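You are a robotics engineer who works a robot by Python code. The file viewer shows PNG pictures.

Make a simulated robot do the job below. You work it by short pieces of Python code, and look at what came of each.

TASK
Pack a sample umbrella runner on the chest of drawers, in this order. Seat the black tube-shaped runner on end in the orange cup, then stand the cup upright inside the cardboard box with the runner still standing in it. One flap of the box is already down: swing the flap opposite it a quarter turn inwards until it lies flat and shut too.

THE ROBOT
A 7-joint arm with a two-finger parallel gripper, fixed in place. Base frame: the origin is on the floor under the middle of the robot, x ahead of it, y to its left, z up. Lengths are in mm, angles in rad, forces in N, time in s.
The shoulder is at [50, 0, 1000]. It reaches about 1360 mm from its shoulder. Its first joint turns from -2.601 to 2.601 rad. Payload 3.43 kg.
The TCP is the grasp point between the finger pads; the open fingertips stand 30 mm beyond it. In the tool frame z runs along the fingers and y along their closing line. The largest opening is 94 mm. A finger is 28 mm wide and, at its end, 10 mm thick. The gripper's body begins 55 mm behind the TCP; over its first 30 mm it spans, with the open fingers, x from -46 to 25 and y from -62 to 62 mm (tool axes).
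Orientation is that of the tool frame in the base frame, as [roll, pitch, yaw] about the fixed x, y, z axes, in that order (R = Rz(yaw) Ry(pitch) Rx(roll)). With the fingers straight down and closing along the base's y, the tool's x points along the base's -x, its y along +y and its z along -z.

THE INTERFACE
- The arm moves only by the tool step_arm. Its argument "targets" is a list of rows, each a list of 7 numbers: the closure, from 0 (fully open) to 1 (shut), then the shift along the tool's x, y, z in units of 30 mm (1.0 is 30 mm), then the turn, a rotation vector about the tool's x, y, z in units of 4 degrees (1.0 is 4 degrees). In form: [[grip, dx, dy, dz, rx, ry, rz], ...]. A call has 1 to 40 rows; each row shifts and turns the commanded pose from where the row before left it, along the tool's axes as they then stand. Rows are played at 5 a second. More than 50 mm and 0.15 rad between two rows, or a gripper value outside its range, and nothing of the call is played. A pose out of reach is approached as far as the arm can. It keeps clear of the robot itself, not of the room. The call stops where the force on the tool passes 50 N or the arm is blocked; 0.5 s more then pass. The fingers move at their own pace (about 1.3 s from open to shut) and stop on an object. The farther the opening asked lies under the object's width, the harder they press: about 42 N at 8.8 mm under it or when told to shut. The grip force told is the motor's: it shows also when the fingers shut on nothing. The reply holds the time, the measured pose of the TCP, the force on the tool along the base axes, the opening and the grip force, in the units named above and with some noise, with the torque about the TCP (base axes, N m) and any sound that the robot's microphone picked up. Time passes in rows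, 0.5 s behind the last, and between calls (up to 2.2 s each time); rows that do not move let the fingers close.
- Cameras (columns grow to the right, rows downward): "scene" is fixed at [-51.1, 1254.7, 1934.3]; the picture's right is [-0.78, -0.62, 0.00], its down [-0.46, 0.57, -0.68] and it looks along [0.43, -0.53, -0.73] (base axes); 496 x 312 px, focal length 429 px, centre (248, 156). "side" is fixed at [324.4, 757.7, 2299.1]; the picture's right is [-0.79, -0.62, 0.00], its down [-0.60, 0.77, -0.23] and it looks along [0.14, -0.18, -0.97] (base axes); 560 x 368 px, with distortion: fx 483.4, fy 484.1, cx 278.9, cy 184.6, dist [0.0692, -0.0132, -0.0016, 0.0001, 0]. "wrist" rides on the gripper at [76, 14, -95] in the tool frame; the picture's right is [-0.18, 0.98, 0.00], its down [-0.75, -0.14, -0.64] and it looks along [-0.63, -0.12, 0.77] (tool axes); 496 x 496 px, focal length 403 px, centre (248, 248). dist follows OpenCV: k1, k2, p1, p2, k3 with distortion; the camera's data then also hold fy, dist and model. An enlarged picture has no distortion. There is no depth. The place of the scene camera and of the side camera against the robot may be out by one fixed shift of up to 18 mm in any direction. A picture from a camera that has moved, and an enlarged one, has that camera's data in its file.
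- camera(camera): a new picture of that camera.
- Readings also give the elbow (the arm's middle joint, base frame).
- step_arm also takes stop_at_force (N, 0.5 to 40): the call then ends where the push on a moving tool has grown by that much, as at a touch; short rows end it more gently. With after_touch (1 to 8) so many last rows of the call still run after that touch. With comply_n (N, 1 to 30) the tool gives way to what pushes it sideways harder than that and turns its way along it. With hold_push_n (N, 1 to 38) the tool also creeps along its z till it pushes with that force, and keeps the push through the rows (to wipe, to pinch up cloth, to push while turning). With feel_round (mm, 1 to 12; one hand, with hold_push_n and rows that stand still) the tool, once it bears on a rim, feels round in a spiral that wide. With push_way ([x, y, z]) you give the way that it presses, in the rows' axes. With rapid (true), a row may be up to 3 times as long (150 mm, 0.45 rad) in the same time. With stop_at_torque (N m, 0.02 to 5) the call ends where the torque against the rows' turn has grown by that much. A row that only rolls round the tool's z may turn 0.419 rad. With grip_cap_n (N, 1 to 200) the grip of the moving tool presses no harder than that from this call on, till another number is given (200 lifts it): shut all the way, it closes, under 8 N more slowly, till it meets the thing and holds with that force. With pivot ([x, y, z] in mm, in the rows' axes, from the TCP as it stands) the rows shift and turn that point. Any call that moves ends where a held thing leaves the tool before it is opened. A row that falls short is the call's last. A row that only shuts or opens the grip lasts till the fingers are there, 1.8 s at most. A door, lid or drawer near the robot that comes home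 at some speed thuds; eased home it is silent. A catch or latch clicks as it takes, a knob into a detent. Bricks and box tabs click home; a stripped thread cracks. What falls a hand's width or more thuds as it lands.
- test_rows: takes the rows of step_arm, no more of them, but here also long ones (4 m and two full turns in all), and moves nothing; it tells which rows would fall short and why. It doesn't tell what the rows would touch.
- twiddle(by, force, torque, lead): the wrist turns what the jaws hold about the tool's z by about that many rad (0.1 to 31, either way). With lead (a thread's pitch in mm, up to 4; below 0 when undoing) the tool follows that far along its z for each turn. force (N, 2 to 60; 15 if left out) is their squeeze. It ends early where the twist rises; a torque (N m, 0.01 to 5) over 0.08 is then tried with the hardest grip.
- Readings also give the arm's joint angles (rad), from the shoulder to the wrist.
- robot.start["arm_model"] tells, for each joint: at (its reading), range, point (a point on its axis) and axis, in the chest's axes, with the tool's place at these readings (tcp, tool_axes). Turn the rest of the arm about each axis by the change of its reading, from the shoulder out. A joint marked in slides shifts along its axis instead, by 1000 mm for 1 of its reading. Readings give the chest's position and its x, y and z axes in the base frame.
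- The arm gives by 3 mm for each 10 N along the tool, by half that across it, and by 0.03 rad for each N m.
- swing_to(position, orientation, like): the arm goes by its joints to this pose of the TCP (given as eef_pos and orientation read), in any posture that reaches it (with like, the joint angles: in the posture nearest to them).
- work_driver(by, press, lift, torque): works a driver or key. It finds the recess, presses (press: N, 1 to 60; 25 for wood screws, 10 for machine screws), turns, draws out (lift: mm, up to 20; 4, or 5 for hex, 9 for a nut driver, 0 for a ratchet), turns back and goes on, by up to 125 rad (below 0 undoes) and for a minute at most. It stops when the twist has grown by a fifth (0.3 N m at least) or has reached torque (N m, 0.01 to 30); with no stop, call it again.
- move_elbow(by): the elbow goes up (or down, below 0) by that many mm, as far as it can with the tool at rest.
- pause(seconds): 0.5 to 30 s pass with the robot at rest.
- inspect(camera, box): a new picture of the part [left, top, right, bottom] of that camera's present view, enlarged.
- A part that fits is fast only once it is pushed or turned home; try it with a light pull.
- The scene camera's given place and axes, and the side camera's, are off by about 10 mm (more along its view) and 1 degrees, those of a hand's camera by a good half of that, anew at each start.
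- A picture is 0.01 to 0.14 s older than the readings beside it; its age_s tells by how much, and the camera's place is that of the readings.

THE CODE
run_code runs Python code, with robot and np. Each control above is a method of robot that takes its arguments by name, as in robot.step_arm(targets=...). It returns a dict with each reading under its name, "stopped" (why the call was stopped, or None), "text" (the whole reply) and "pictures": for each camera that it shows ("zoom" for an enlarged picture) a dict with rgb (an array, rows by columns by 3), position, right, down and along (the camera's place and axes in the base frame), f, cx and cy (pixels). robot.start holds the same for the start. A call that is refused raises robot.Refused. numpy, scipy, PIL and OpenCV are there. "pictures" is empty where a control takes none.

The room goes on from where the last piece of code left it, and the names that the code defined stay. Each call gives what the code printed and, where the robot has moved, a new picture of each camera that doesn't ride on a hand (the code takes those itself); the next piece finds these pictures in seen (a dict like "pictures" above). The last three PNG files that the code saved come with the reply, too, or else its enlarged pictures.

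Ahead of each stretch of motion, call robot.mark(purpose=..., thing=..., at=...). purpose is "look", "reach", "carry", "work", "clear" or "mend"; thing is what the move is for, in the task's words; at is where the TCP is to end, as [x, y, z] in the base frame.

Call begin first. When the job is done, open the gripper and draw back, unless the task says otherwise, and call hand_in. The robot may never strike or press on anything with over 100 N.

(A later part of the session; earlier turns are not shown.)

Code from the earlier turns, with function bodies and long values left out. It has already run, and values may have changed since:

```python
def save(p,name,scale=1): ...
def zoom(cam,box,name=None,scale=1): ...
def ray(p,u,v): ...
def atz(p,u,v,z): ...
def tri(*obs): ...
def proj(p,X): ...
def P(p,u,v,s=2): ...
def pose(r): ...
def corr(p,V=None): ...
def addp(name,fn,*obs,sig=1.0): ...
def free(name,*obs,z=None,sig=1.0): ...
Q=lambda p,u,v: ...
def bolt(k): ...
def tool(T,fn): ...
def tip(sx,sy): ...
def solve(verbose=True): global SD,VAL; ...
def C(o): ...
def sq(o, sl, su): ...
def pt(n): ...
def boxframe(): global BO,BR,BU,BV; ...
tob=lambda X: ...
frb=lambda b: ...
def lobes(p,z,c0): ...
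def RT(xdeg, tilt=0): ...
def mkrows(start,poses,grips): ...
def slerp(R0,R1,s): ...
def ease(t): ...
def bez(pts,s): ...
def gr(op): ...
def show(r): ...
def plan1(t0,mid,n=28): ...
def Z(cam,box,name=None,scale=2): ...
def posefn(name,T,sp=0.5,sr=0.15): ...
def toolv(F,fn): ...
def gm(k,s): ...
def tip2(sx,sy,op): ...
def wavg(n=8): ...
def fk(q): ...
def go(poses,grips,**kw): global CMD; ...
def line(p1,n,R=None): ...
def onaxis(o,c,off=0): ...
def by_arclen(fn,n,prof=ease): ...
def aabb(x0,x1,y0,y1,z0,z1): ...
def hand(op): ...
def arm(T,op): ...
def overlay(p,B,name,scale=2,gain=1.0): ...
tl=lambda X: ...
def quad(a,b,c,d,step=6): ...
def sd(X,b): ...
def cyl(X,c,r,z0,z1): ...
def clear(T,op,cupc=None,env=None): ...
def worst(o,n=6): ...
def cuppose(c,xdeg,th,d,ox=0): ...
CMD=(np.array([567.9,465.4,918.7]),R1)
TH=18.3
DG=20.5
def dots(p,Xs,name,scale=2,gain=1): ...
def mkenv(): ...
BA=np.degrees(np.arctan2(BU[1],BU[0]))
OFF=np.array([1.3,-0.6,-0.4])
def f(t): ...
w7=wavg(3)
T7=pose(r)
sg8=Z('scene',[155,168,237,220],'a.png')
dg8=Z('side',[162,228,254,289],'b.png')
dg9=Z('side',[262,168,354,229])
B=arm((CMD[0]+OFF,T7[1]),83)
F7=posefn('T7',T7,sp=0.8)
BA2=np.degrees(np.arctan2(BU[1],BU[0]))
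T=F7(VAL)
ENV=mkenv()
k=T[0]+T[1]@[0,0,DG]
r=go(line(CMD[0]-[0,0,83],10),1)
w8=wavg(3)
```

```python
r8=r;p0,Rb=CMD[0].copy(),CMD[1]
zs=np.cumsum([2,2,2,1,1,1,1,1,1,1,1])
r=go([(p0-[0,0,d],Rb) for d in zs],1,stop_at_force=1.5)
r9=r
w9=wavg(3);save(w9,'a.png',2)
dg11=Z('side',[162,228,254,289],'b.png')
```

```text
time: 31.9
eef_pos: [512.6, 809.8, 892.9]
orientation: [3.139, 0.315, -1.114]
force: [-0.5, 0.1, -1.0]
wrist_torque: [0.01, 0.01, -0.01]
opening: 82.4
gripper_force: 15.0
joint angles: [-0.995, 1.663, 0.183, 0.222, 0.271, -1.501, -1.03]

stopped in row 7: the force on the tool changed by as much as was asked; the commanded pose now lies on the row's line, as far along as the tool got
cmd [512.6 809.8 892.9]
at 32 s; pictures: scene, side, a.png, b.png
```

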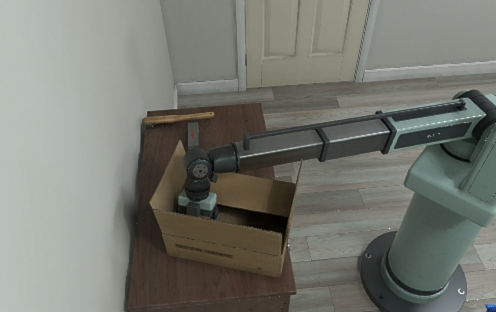

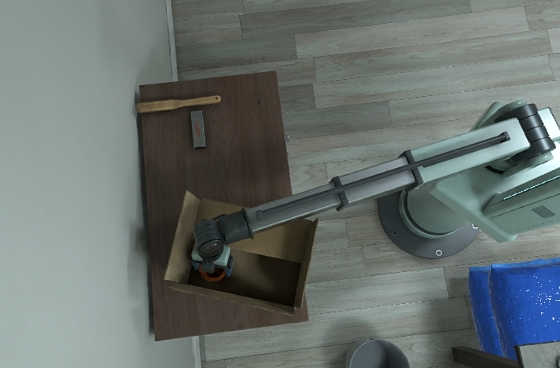

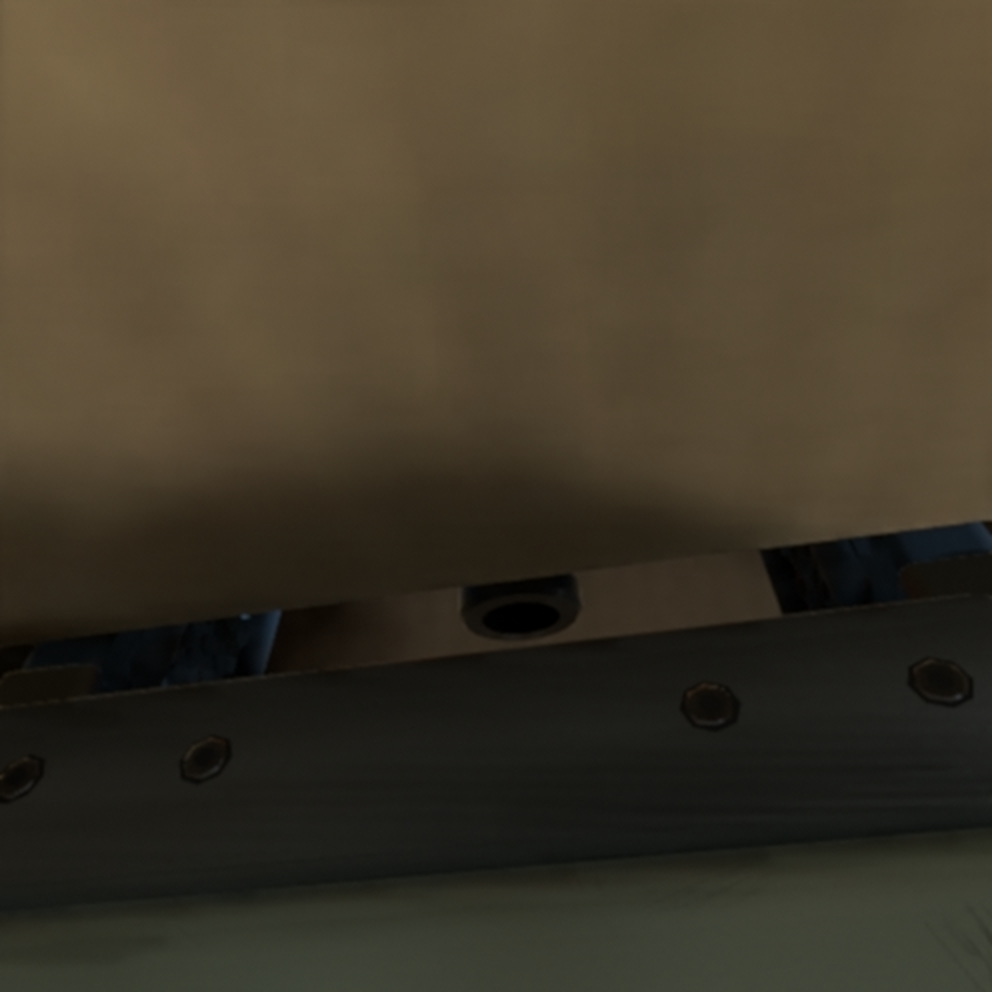

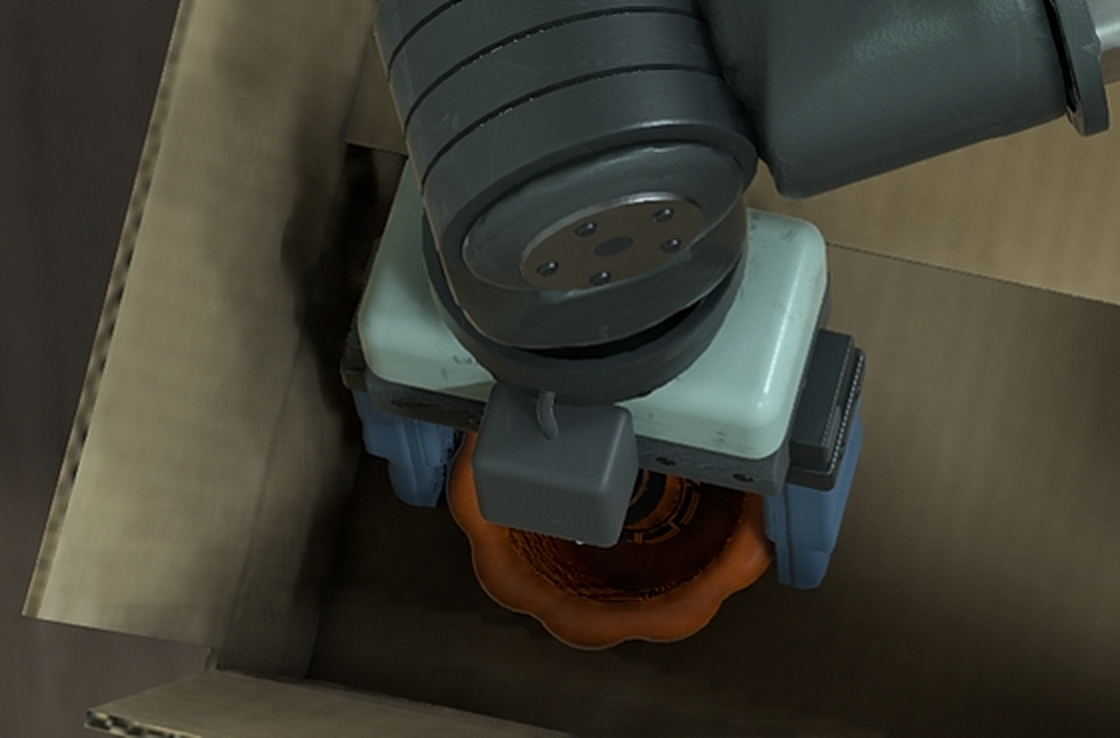

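```python
CMD=(np.array([p0[0],p0[1],893.5]),Rb)
a=tob(CMD[0]+OFF);print(a)
from scipy.interpolate import PchipInterpolator
UF=175
W=np.array([[a[0],a[1],a[2],TH],[a[0],a[1],935,TH],[a[0]-4,a[1]+2,985,TH-1],[228,188,1050,12],[202,215,1102,5],[184,256,1118,1],[UF+1,290,1098,0],[UF,291,1062,0]])
sl=np.r_[0,np.cumsum(np.linalg.norm(np.diff(W[:,:3],axis=0),axis=1))];fI=PchipInterpolator(sl/sl[-1],W);print(sl[-1])
n=26
WW=[fI(ease((i+1)/n)) for i in range(n)]
ps=[(frb(x[:3])-OFF,RT(BA-90,x[3])) for x in WW]
for x,p in zip(WW,ps): print(x,worst(clear((p[0]+OFF,p[1]),91),3))
print(robot.test_rows(targets=mkrows(CMD,ps,[gr(91)]*len(ps)))['text'])
```

```text
[248.4 176.4 893.1]
347.7351906760527
[248.4 176.4 894.6  18.3] fin-1/far 9.6, tube3/near 10.0, body/shut 11.5
[248.4 176.4 899.   18.3] fin-1/far 9.6, tube3/near 10.1, body/shut 12.9
[248.4 176.4 905.9  18.3] fin-1/far 9.6, tube3/near 10.3, tip-1/far 14.1
[248.4 176.4 915.3  18.3] fin-1/far 9.6, tube3/near 10.5, tip-1/far 14.1
[248.4 176.4 926.7  18.3] fin-1/far 9.6, tube3/near 11.0, tip-1/far 14.1
[248.3 176.5 940.1  18.3] fin-1/far 9.7, tube3/near 12.3, tip-1/far 14.2
[247.5 176.8 955.2  18.1] fin-1/far 12.0, tip-1/far 15.0, tube3/near 18.9
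[245.9 177.6 971.6  17.7] fin-1/far 15.6, tip-1/far 17.0, tube3/near 28.6
[243.8 178.7 989.   17.2] fin-1/far 19.9, tip-1/far 21.2, tube3/near 39.9
[ 240.5  180.5 1007.3   16.1] fin-1/far 25.6, tip-1/far 27.0, tip1/long 45.5
[ 235.6  183.2 1026.2   14.4] fin-1/far 32.7, tip-1/far 34.3, tip1/long 45.5
[ 229.8  186.8 1044.7   12.6] fin-1/far 40.8, tip-1/far 42.3, tip1/long 44.7
[ 223.1  191.8 1062.8   10.6] tip1/long 42.5, tip-1/long 42.5, fin1/long 47.7
[ 214.8  199.5 1081.1    8.3] tip1/long 37.7, tip-1/long 37.8, fin1/long 44.9
[ 206.2  209.3 1096.3    6. ] tip1/long 31.2, tip-1/long 31.3, fin1/long 46.3
[ 198.3  221.1 1106.3    4.1] tip1/long 26.9, tip-1/long 27.0, fin1/long 48.2
[ 190.7  237.5 1114.2    2.3] tip1/long 27.0, tip-1/long 27.0, fin1/long 51.9
[ 184.6  254.1 1117.9    1.1] tip1/long 30.0, tip-1/long 30.0, fin1/long 55.0
[ 180.3  270.6 1114.4    0.5] tip-1/long 26.3, tip1/long 26.3, fin1/long 51.3
[ 177.2  285.3 1105.5    0.1] tip-1/long 23.3, tip1/long 23.3, fin-1/long 44.5
[ 175.9  290.1 1096.3    0. ] tip-1/long 21.8, tip1/long 21.8, fin-1/long 37.9
[ 175.4  290.6 1086.7    0. ] tip-1/long 20.6, tip1/long 20.6, fin-1/long 30.1
[ 175.1  290.9 1077.     0. ] tip-1/long 20.8, tip1/long 20.9, fin-1/long 23.5
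[ 175.   291.  1069.1    0. ] fin-1/long 19.9, fin1/long 19.9, tip-1/long 20.9
[ 175.   291.  1063.8    0. ] fin-1/long 19.0, fin1/long 19.0, tip-1/long 21.0
[ 175.  291. 1062.    0.] fin-1/long 19.0, fin1/long 19.0, tip-1/long 21.0
every row is in reach
at 32 s; pictures: scene, side
```

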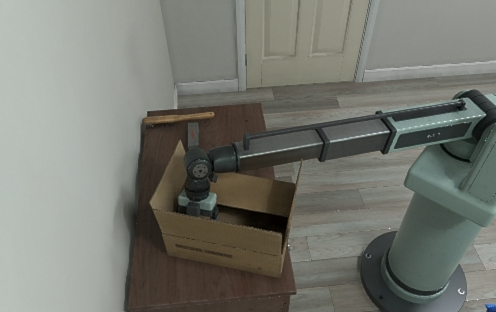

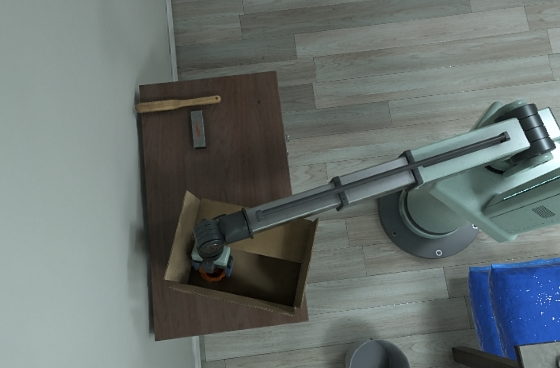

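```python
robot.mark(purpose='clear',thing='orange cup',at=CMD[0].tolist())
r=go([CMD],gr(91))
assert r['opening']>89 and r['stopped'] is None
robot.mark(purpose='reach',thing='flap opposite the shut one',at=ps[-1][0].tolist())
r=go(ps,gr(91))
w10=wavg(3);save(w10,'a.png',1.5)
sg12=Z('scene',[140,130,310,290],'b.png',2.5)
dg12=Z('side',[162,228,254,289],'c.png')
```

```text
time: 32.6
eef_pos: [512.6, 809.8, 892.9]
orientation: [3.139, 0.315, -1.114]
force: [-0.1, 0.1, -0.2]
mean force: [-0.11, 0.35, -0.02]
wrist_torque: [0.01, -0.01, -0.04]
opening: 90.8
gripper_force: 0.0
joint angles: [-0.995, 1.663, 0.183, 0.222, 0.272, -1.501, -1.03]

cmd [513.8 810.6 893.5]
time: 38.1
eef_pos: [397.7, 881.3, 1062.8]
orientation: [-3.139, 0.005, -1.118]
force: [-0.1, 0.1, 0.6]
wrist_torque: [0.05, 0.01, 0.02]
opening: 90.8
gripper_force: 0.0
joint angles: [-1.196, 1.841, 0.222, 0.258, 0.002, -1.836, -0.827]

cmd [ 397.6  881.4 1062.4]
at 38 s; pictures: scene, side, a.png, b.png, c.png
```

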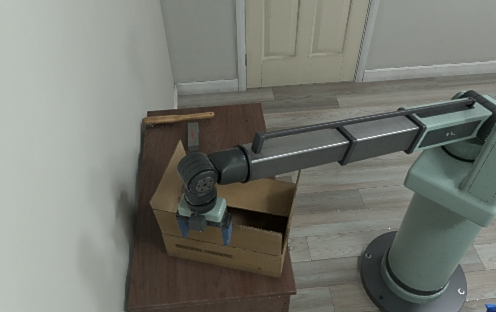

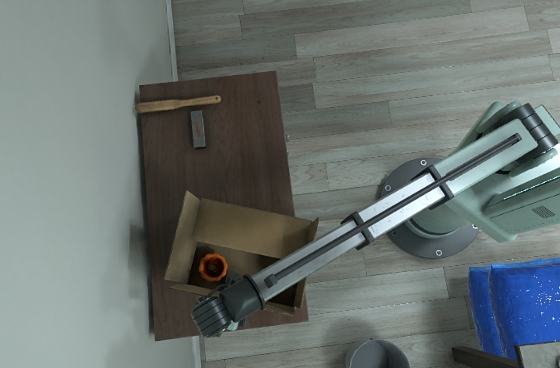

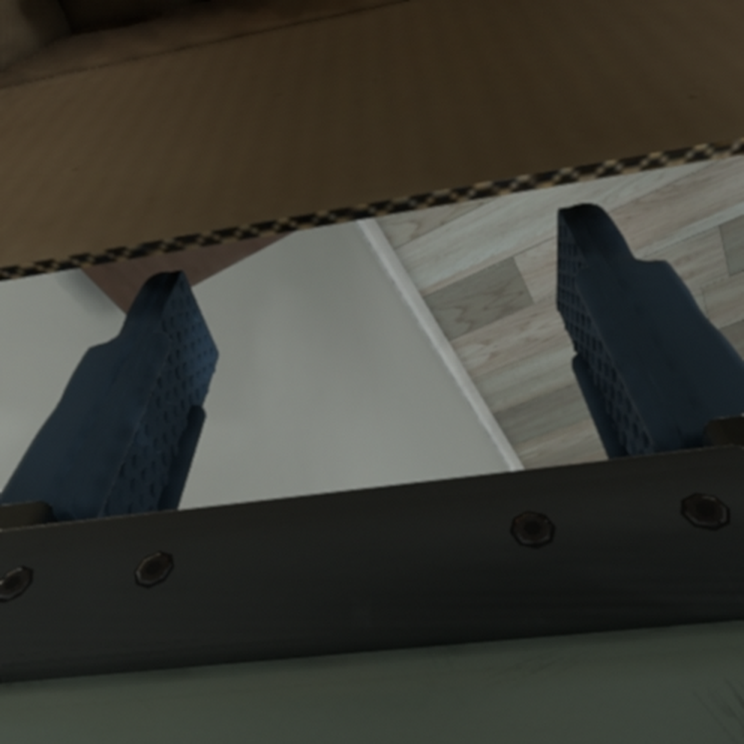

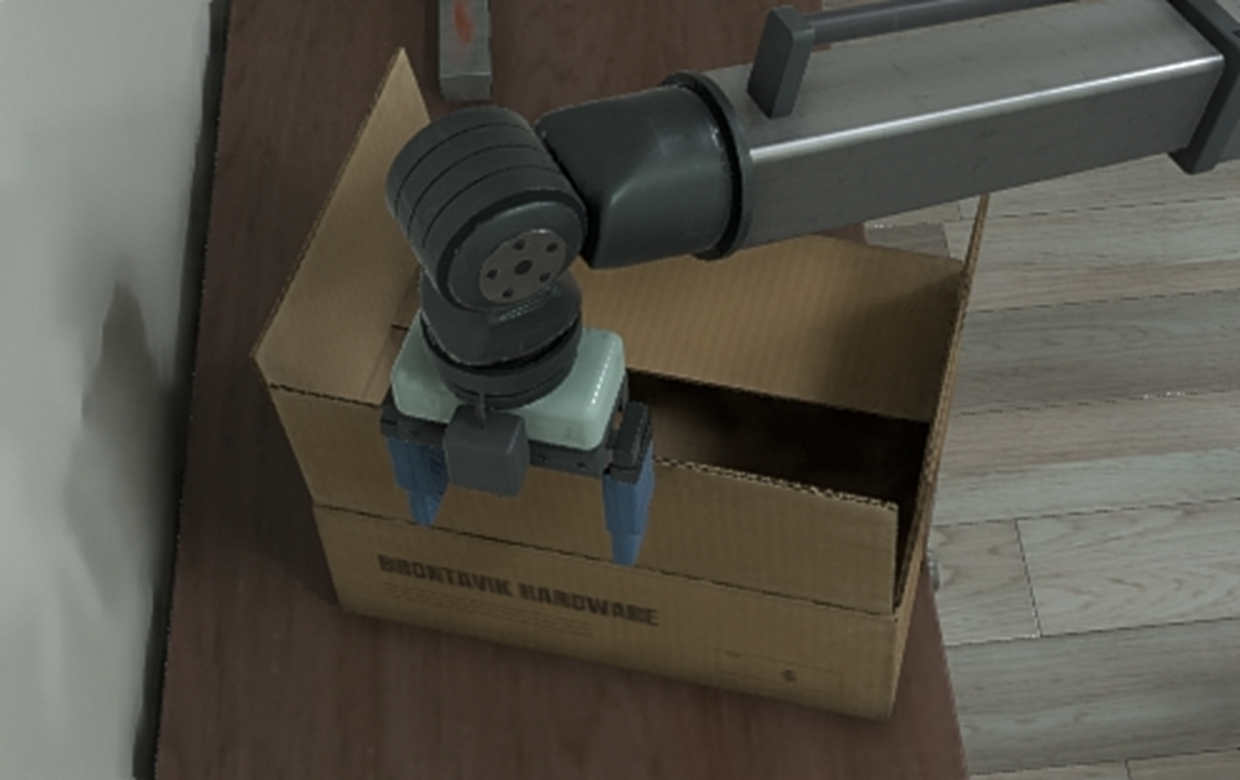

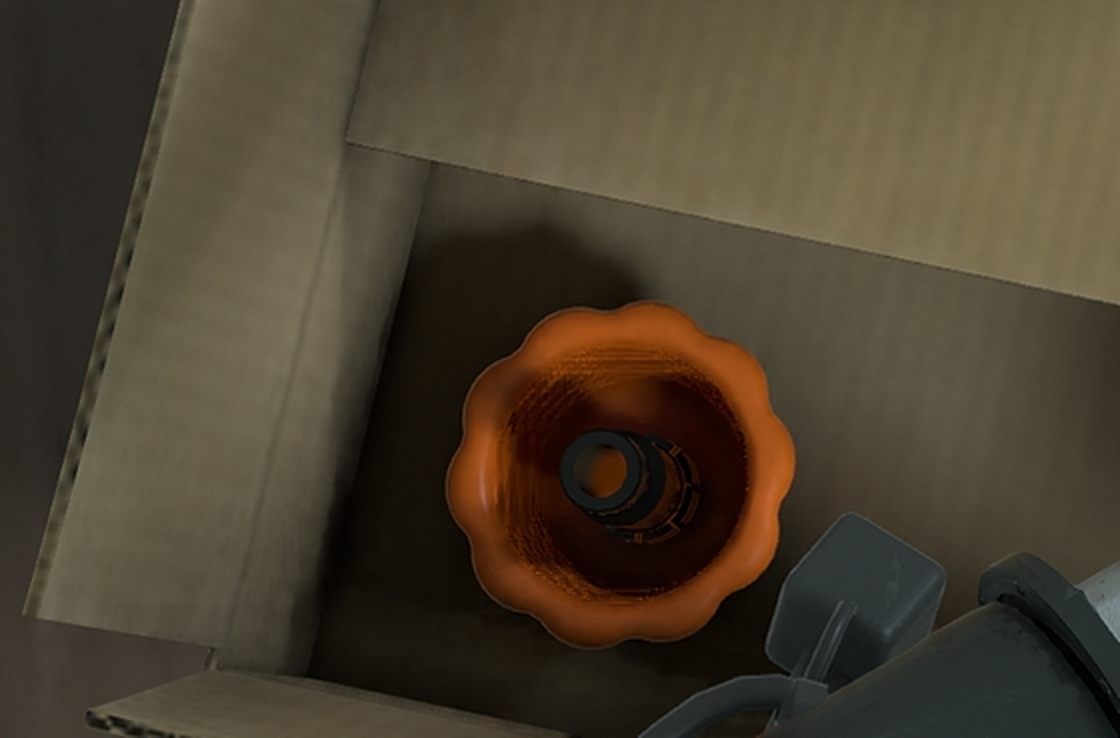

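```python
print(tob(atz(*C(P(dg12,601,470)),914)),tob(atz(*C(P(dg12,648,490)),829)))
HV,HZ,RHO=244.5,933.5,98.5
Rf=RT(BA-90,0)
def fl(al):
    a=np.radians(al);return np.array([UF,HV-RHO*np.sin(a)+2*np.cos(a)+14,HZ+RHO*np.cos(a)+2*np.sin(a)+30])
a0=tob(CMD[0]+OFF)
def f(t):
    return a0+(fl(0)-a0)*t/0.4 if t<0.4 else fl(28*(t-0.4)/0.6)
ss,l=by_arclen(f,12);ps=[(frb(f(s))-OFF,Rf) for s in ss]
E2={k:ENV[k] for k in('near','far','shut')}
for al in (0,30,60,90,95): print(al,fl(al),worst(clear((frb(fl(al)),Rf),91,env=E2),5))
robot.mark(purpose='work',thing='flap opposite the shut one',at=(frb(fl(90))-OFF).tolist())
r=go(ps,gr(91))
w11=wavg(3);save(w11,'a.png',1.5)
sg13=Z('scene',[140,130,310,290],'b.png',2.5)
dg13=Z('side',[155,180,330,325],'c.png',2.5)
```

```text
[247.1 183.3 914. ] [247.  183.3 829. ]
0 [ 175.   260.5 1062. ] tube2/near 87.8, tube3/near 93.7, fin-1/far 97.6, tip-1/far 99.1, fin1/near 124.5
30 [ 175.   211.  1049.8] tube3/near 86.5, tube2/near 89.3, fin-1/far 96.0, tip-1/far 97.4, tip-1/shut 109.4
60 [ 175.   174.2 1014.5] tip-1/shut 58.6, tip1/shut 58.7, tube3/near 66.5, fin-1/shut 78.7, fin1/shut 78.7
90 [175.  160.  965.5] tip-1/shut 22.8, tip1/shut 22.9, fin-1/shut 29.9, fin1/shut 30.0, tube3/near 34.4
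95 [175.  160.2 956.9] tip-1/shut 23.0, tip1/shut 23.1, fin-1/shut 24.6, fin1/shut 24.7, tube3/near 28.4
time: 41.0
eef_pos: [432.0, 811.5, 1052.8]
orientation: [-3.141, 0.002, -1.116]
force: [-0.3, -1.2, 0.1]
wrist_torque: [-0.03, -0.02, -0.03]
opening: 90.8
gripper_force: 0.2
joint angles: [-1.131, 1.845, 0.199, 0.232, 0.002, -1.845, -0.894]

cmd [ 431.4  812.2 1051.8]
at 41 s; pictures: scene, side, a.png, b.png, c.png
```

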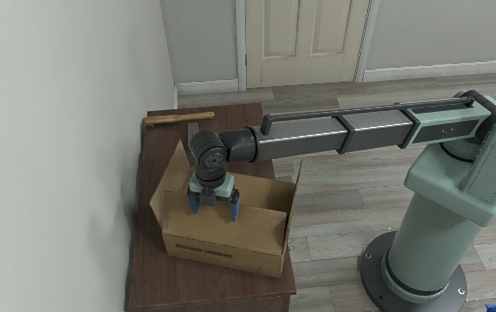

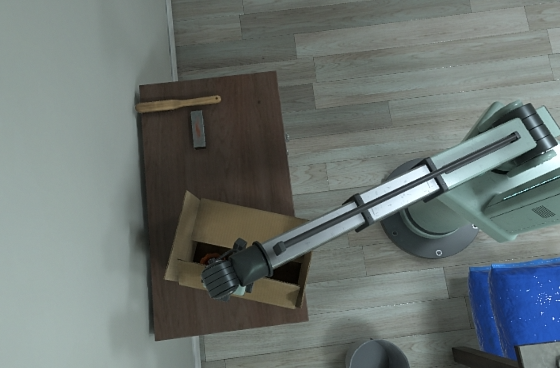

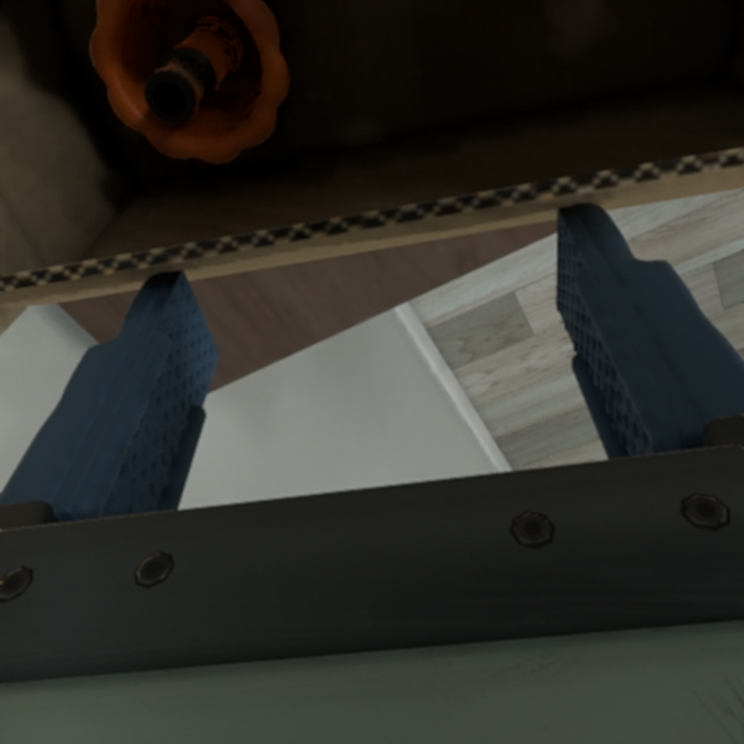

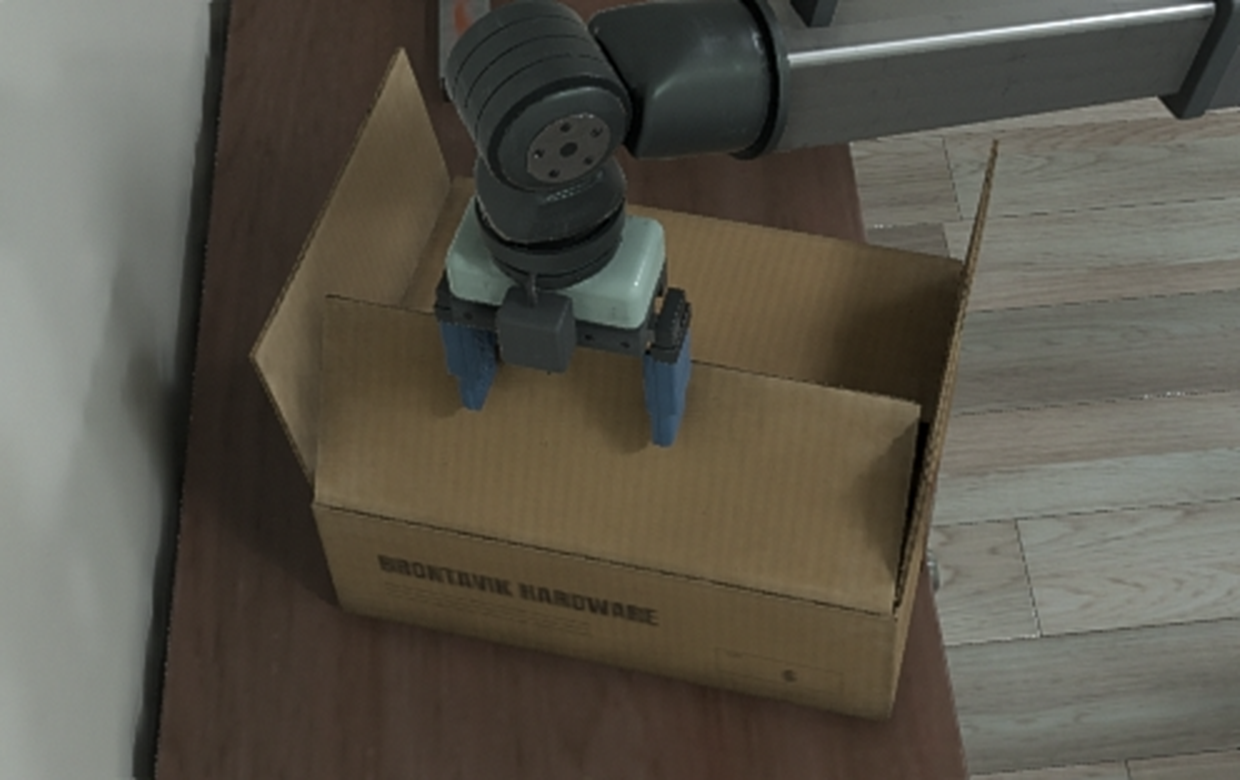

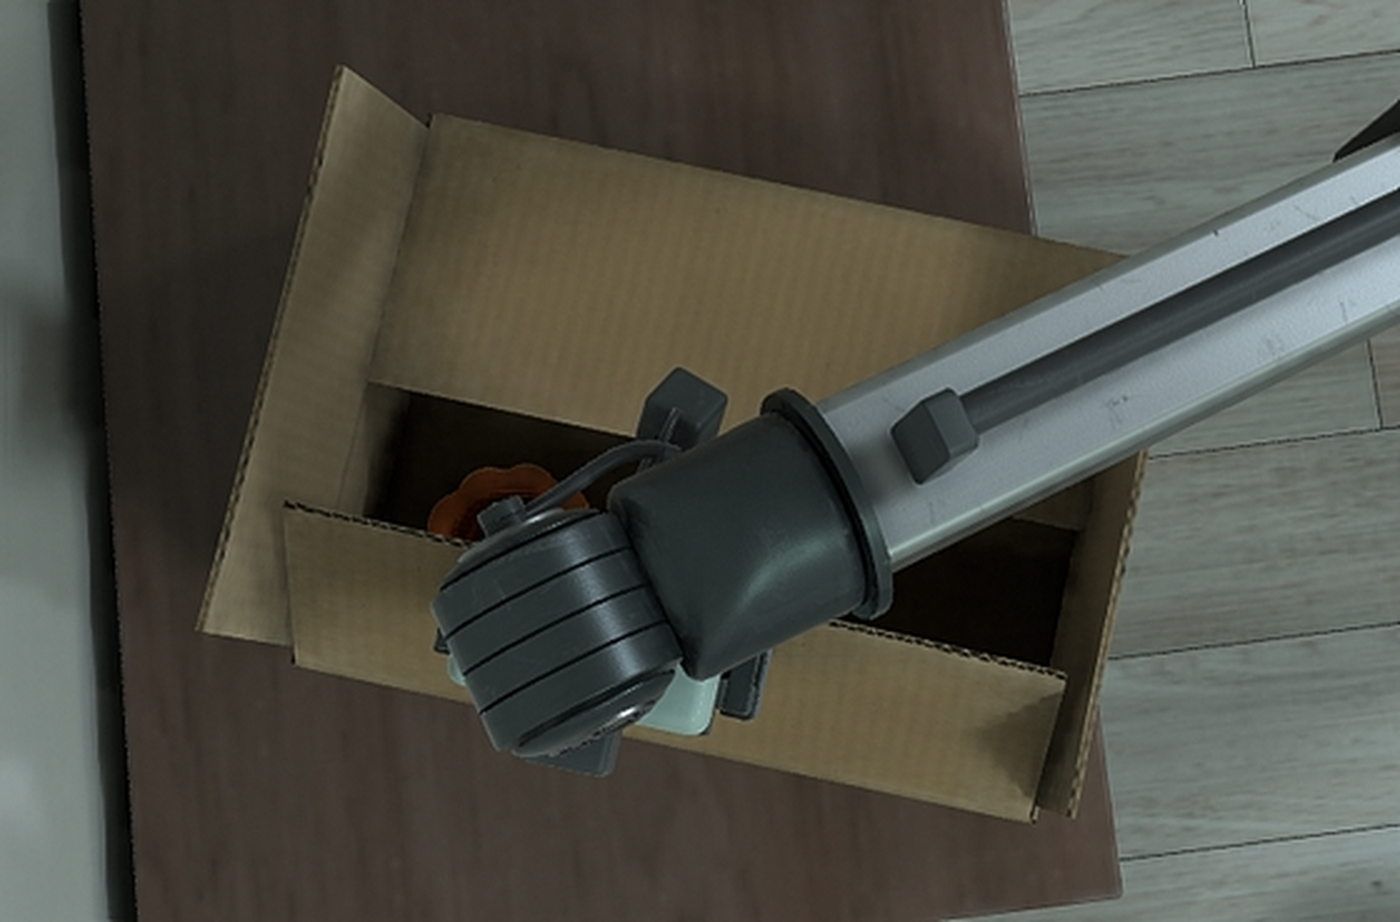

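```python
for a_,b_ in (((327,296),(286,507)),((920,406),(1066,680))):
    X=tob(tri(C(Q(sg13,*a_)),C(Q(dg13,*b_)))[0]);print(X,np.degrees(np.arctan2(HV-X[1],X[2]-HZ)),np.hypot(HV-X[1],X[2]-HZ))
n=13
ps=[(frb(fl(28+(83-28)*ease((i+1)/n)))-OFF,Rf) for i in range(n)]
r=go(ps,gr(91))
w12=wavg(3);save(w12,'a.png',1.5)
sg14=Z('scene',[140,130,310,290],'b.png',2.5)
dg14=Z('side',[155,180,330,325],'c.png',2.5)
```

```text
[ 317.3  186.7 1041.7] 28.10212503055652 122.66766623573082
[  -0.9  187.6 1041.2] 27.833955983549192 121.81463043363131
time: 43.9
eef_pos: [454.0, 766.9, 979.0]
orientation: [-3.141, 0.002, -1.116]
force: [-0.7, 0.0, -0.4]
wrist_torque: [-0.01, -0.02, -0.02]
opening: 90.8
gripper_force: 0.1
joint angles: [-1.084, 1.773, 0.175, 0.209, 0.002, -1.773, -0.939]

cmd [454.6 764.5 977.9]
at 44 s; pictures: scene, side, a.png, b.png, c.png
```

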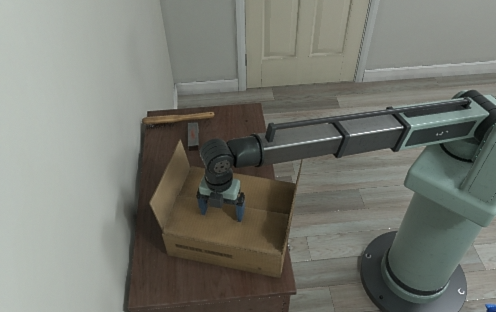

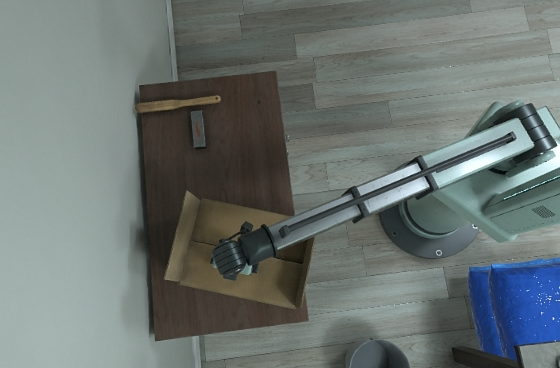

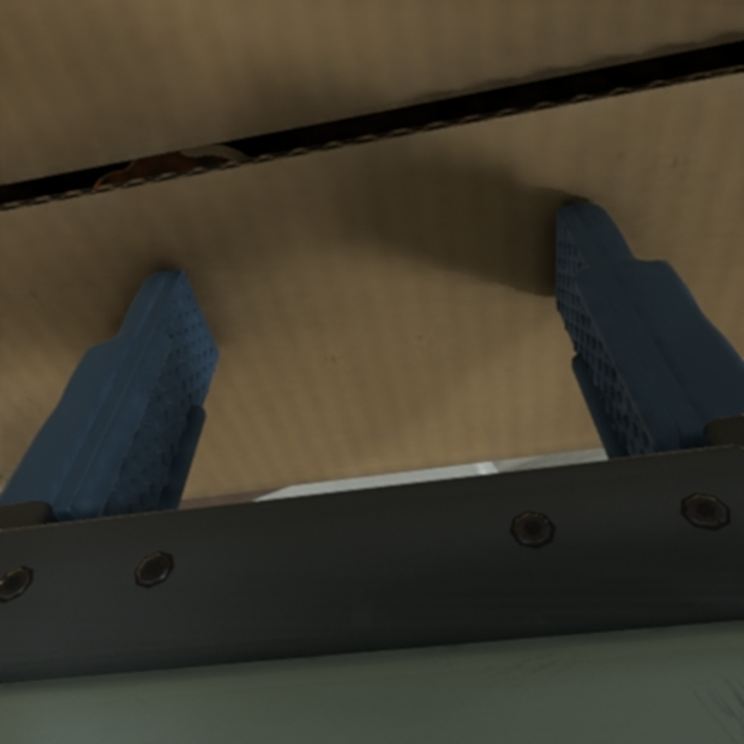

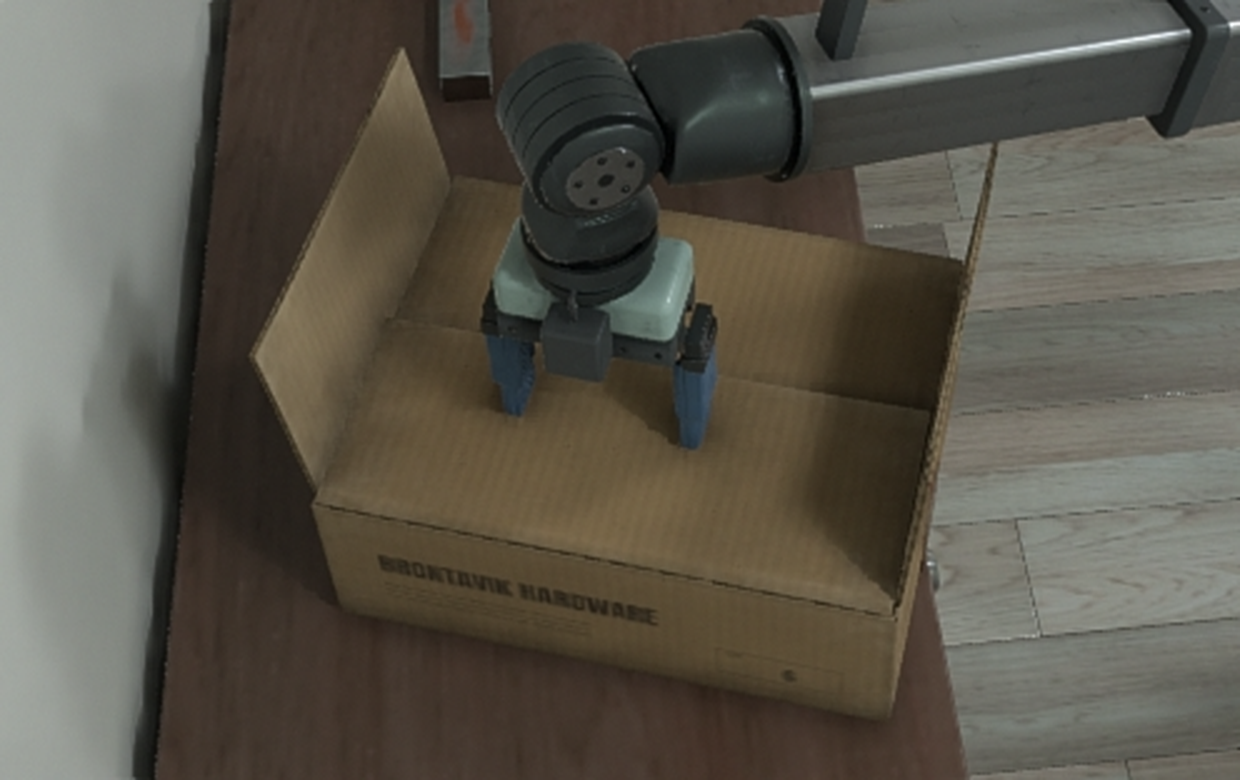

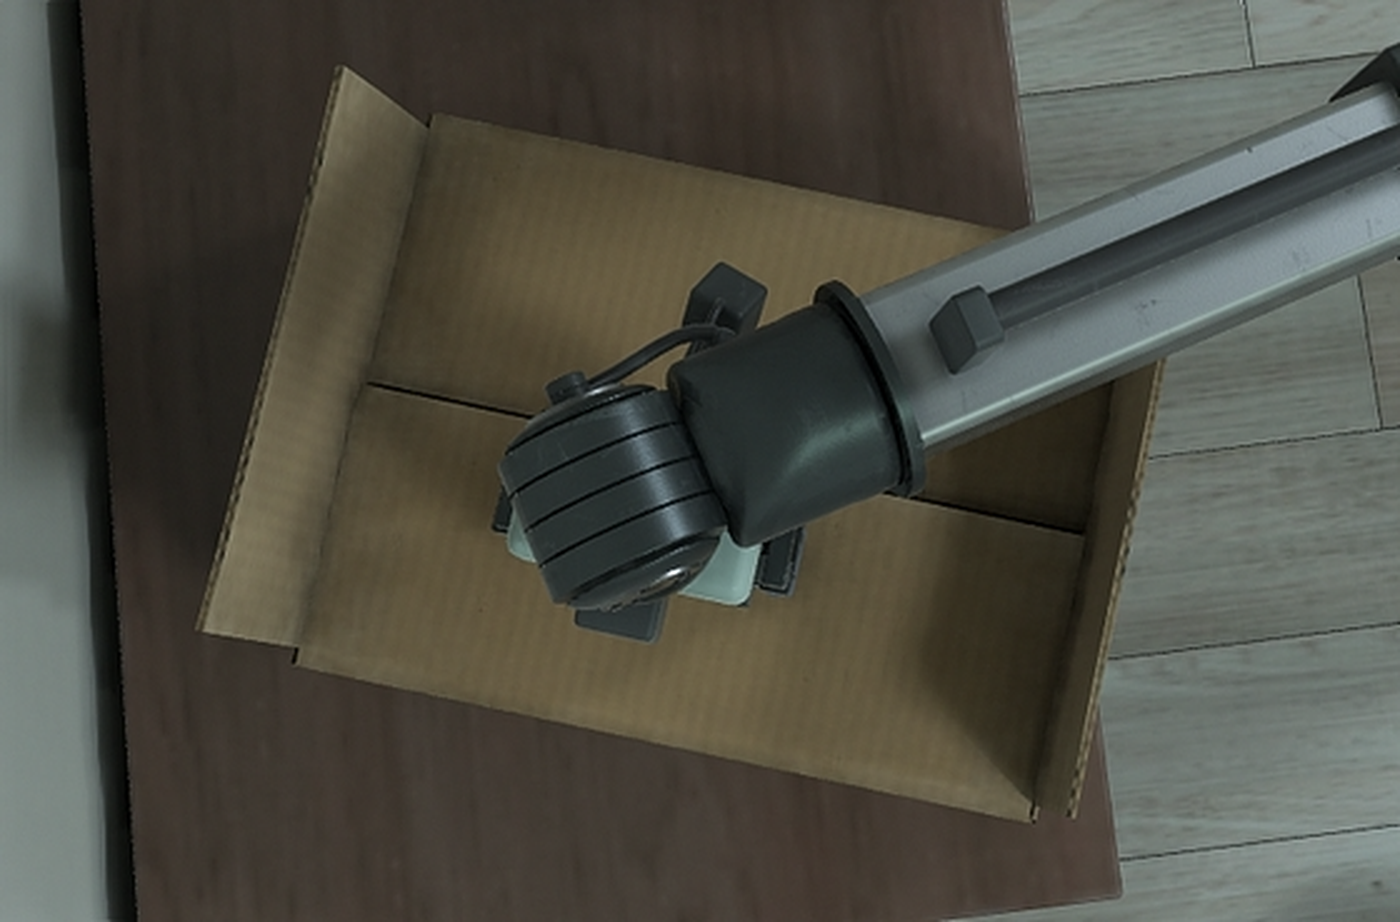

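```python
X=tob(tri(C(Q(sg14,385,319)),C(Q(dg14,362,385)))[0]);print('edge',X,'other',tob(pt('eA')))
p0=CMD[0].copy();pe=frb(fl(90.6))-OFF
fr=np.cumsum([2,2.5,2.5,2,1.5,1,1,.6]);fr/=fr[-1]
r=go([(p0+(pe-p0)*s,Rf) for s in fr],gr(91),stop_at_force=3)
w13=wavg(3);save(w13,'a.png',1.5)
sg15=Z('scene',[140,130,310,290],'b.png',2.5)
dg15=Z('side',[155,180,330,325],'c.png',2.5)
```

```text
edge [319.5 126.8 947.6] other [318.5 122.7 938.2]
time: 45.8
eef_pos: [455.0, 764.3, 968.5]
orientation: [-3.141, 0.002, -1.116]
force: [-0.1, 0.1, 1.3]
wrist_torque: [-0.01, -0.01, -0.01]
opening: 90.8
gripper_force: 0.1
joint angles: [-1.084, 1.765, 0.173, 0.206, 0.002, -1.763, -0.941]

stopped in row 7: the force on the tool changed by as much as was asked; the commanded pose now lies on the row's line, as far along as the tool got
cmd [455.  764.3 968.5]
at 46 s; pictures: scene, side, a.png, b.png, c.png
```

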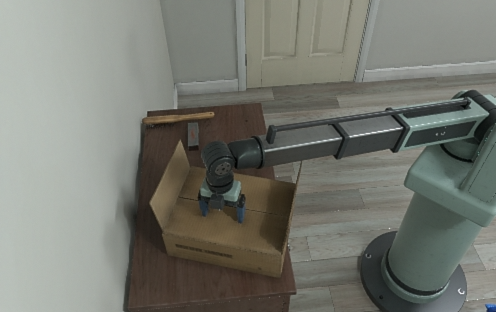

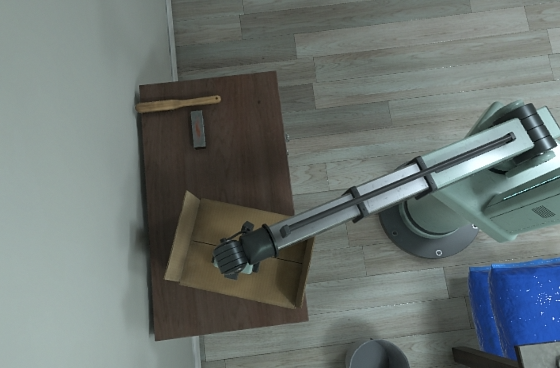

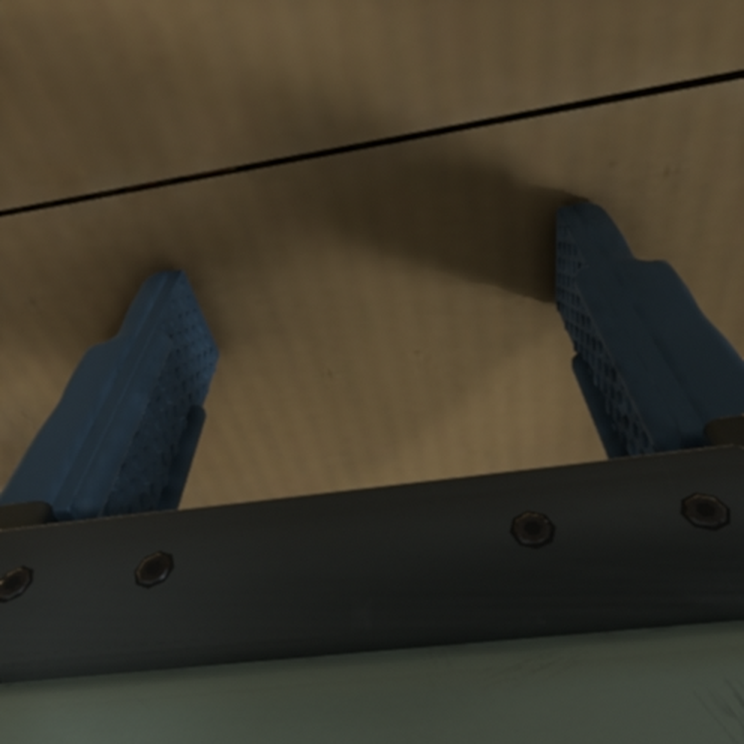

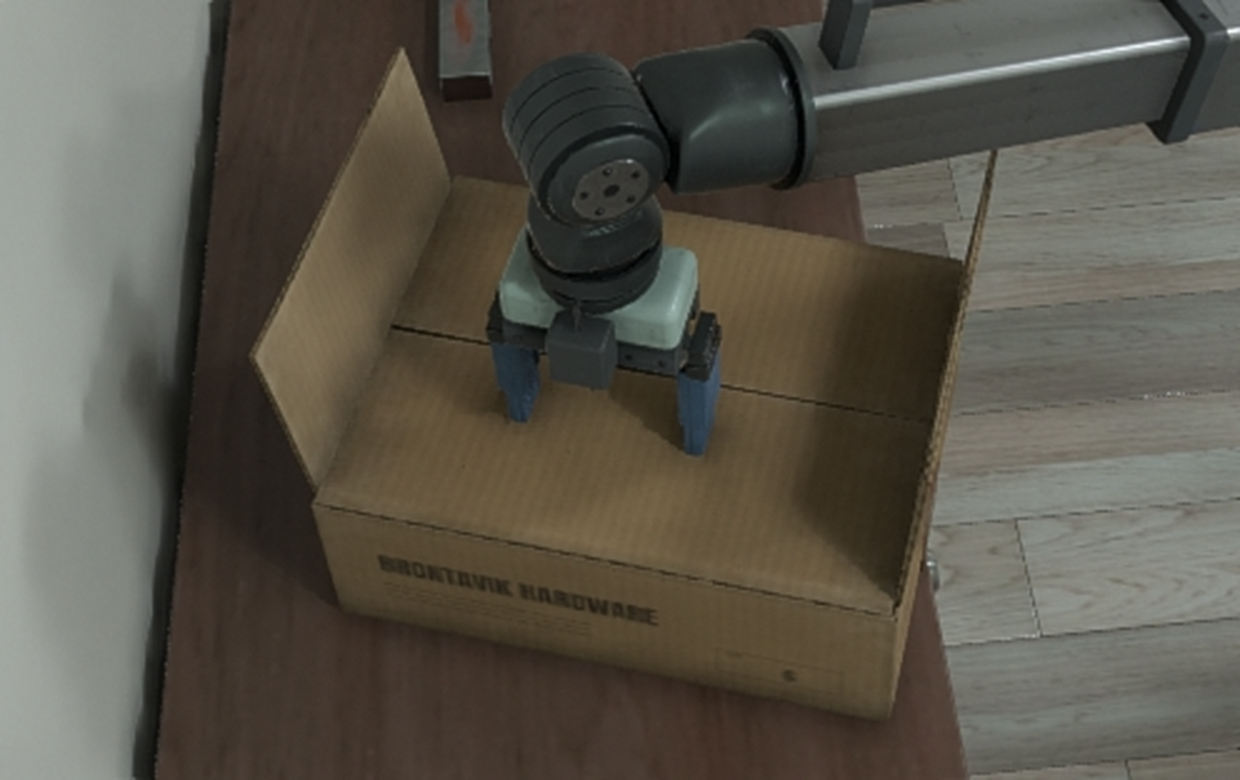

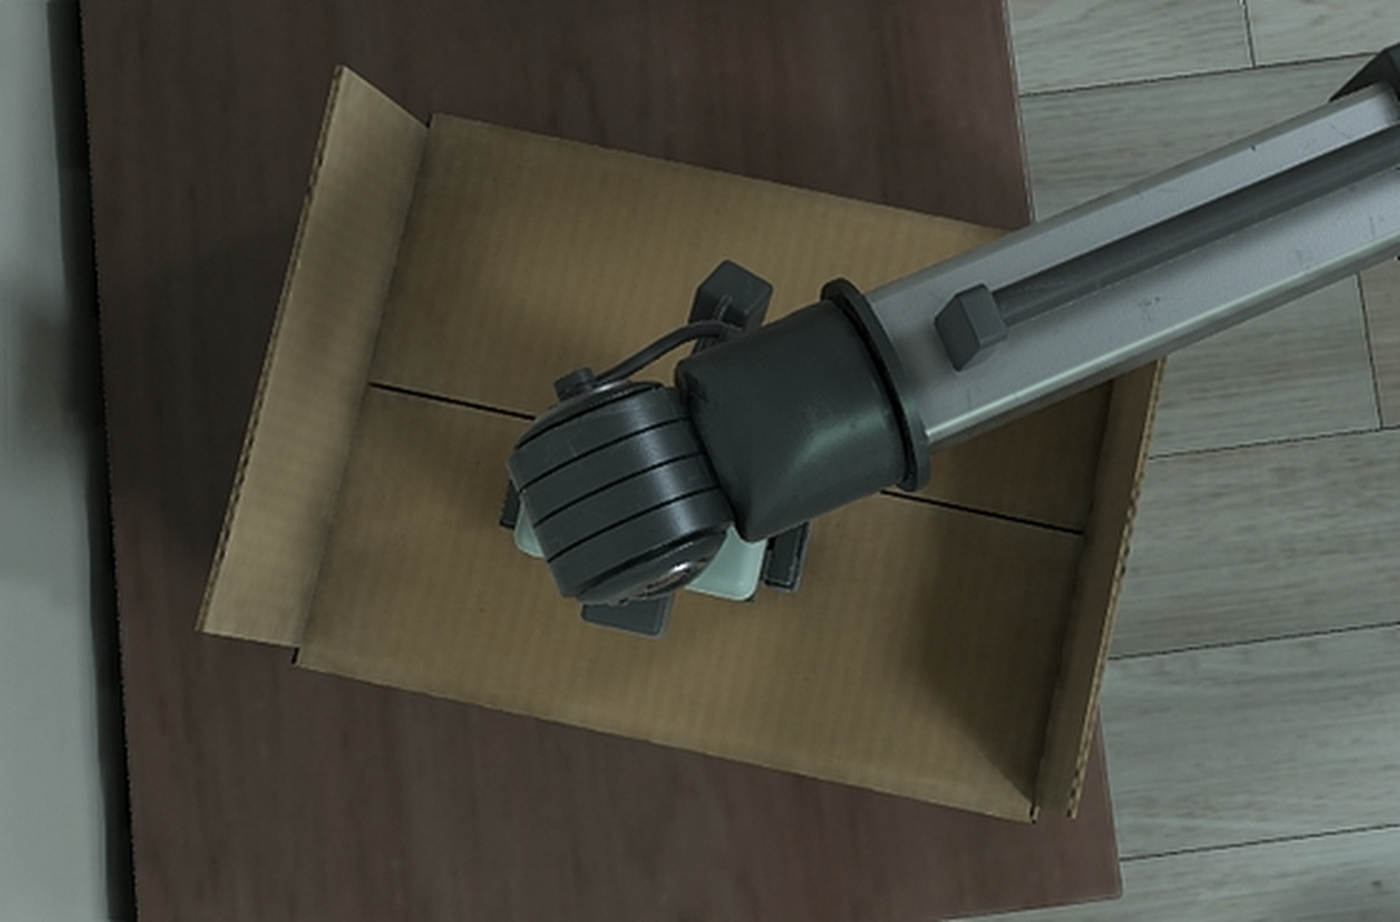

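```python
CMD=(np.array([pe[0],pe[1],968.]),Rf)
e=frb([175,90,1105])-OFF;n=12
ps=[(bez([CMD[0],CMD[0]+[0,0,80],e],ease((i+1)/n)),Rf) for i in range(n)]
t=robot.test_rows(targets=mkrows(CMD,ps,[0]*n))['text'];print(t);assert 'every row' in t
robot.mark(purpose='clear',thing='flap opposite the shut one',at=e.tolist())
r=go(ps,[gr(91)]*2+[0]*(n-2))
w14=wavg(3);save(w14,'a.png',1.5)
sg16=Z('scene',[140,130,310,290],'b.png',2.5)
dg16=Z('side',[155,180,330,325],'c.png',2.5)
```

```text
every row is in reach
time: 48.4
eef_pos: [485.0, 701.8, 1106.7]
orientation: [-3.141, 0.002, -1.116]
force: [0.5, 0.3, 0.1]
wrist_torque: [0.01, -0.01, 0.03]
opening: 93.8
gripper_force: 0.0
joint angles: [-1.016, 1.927, 0.175, 0.206, 0.002, -1.925, -1.007]

cmd [ 485.8  700.7 1105.4]
at 48 s; pictures: scene, side, a.png, b.png, c.png
```

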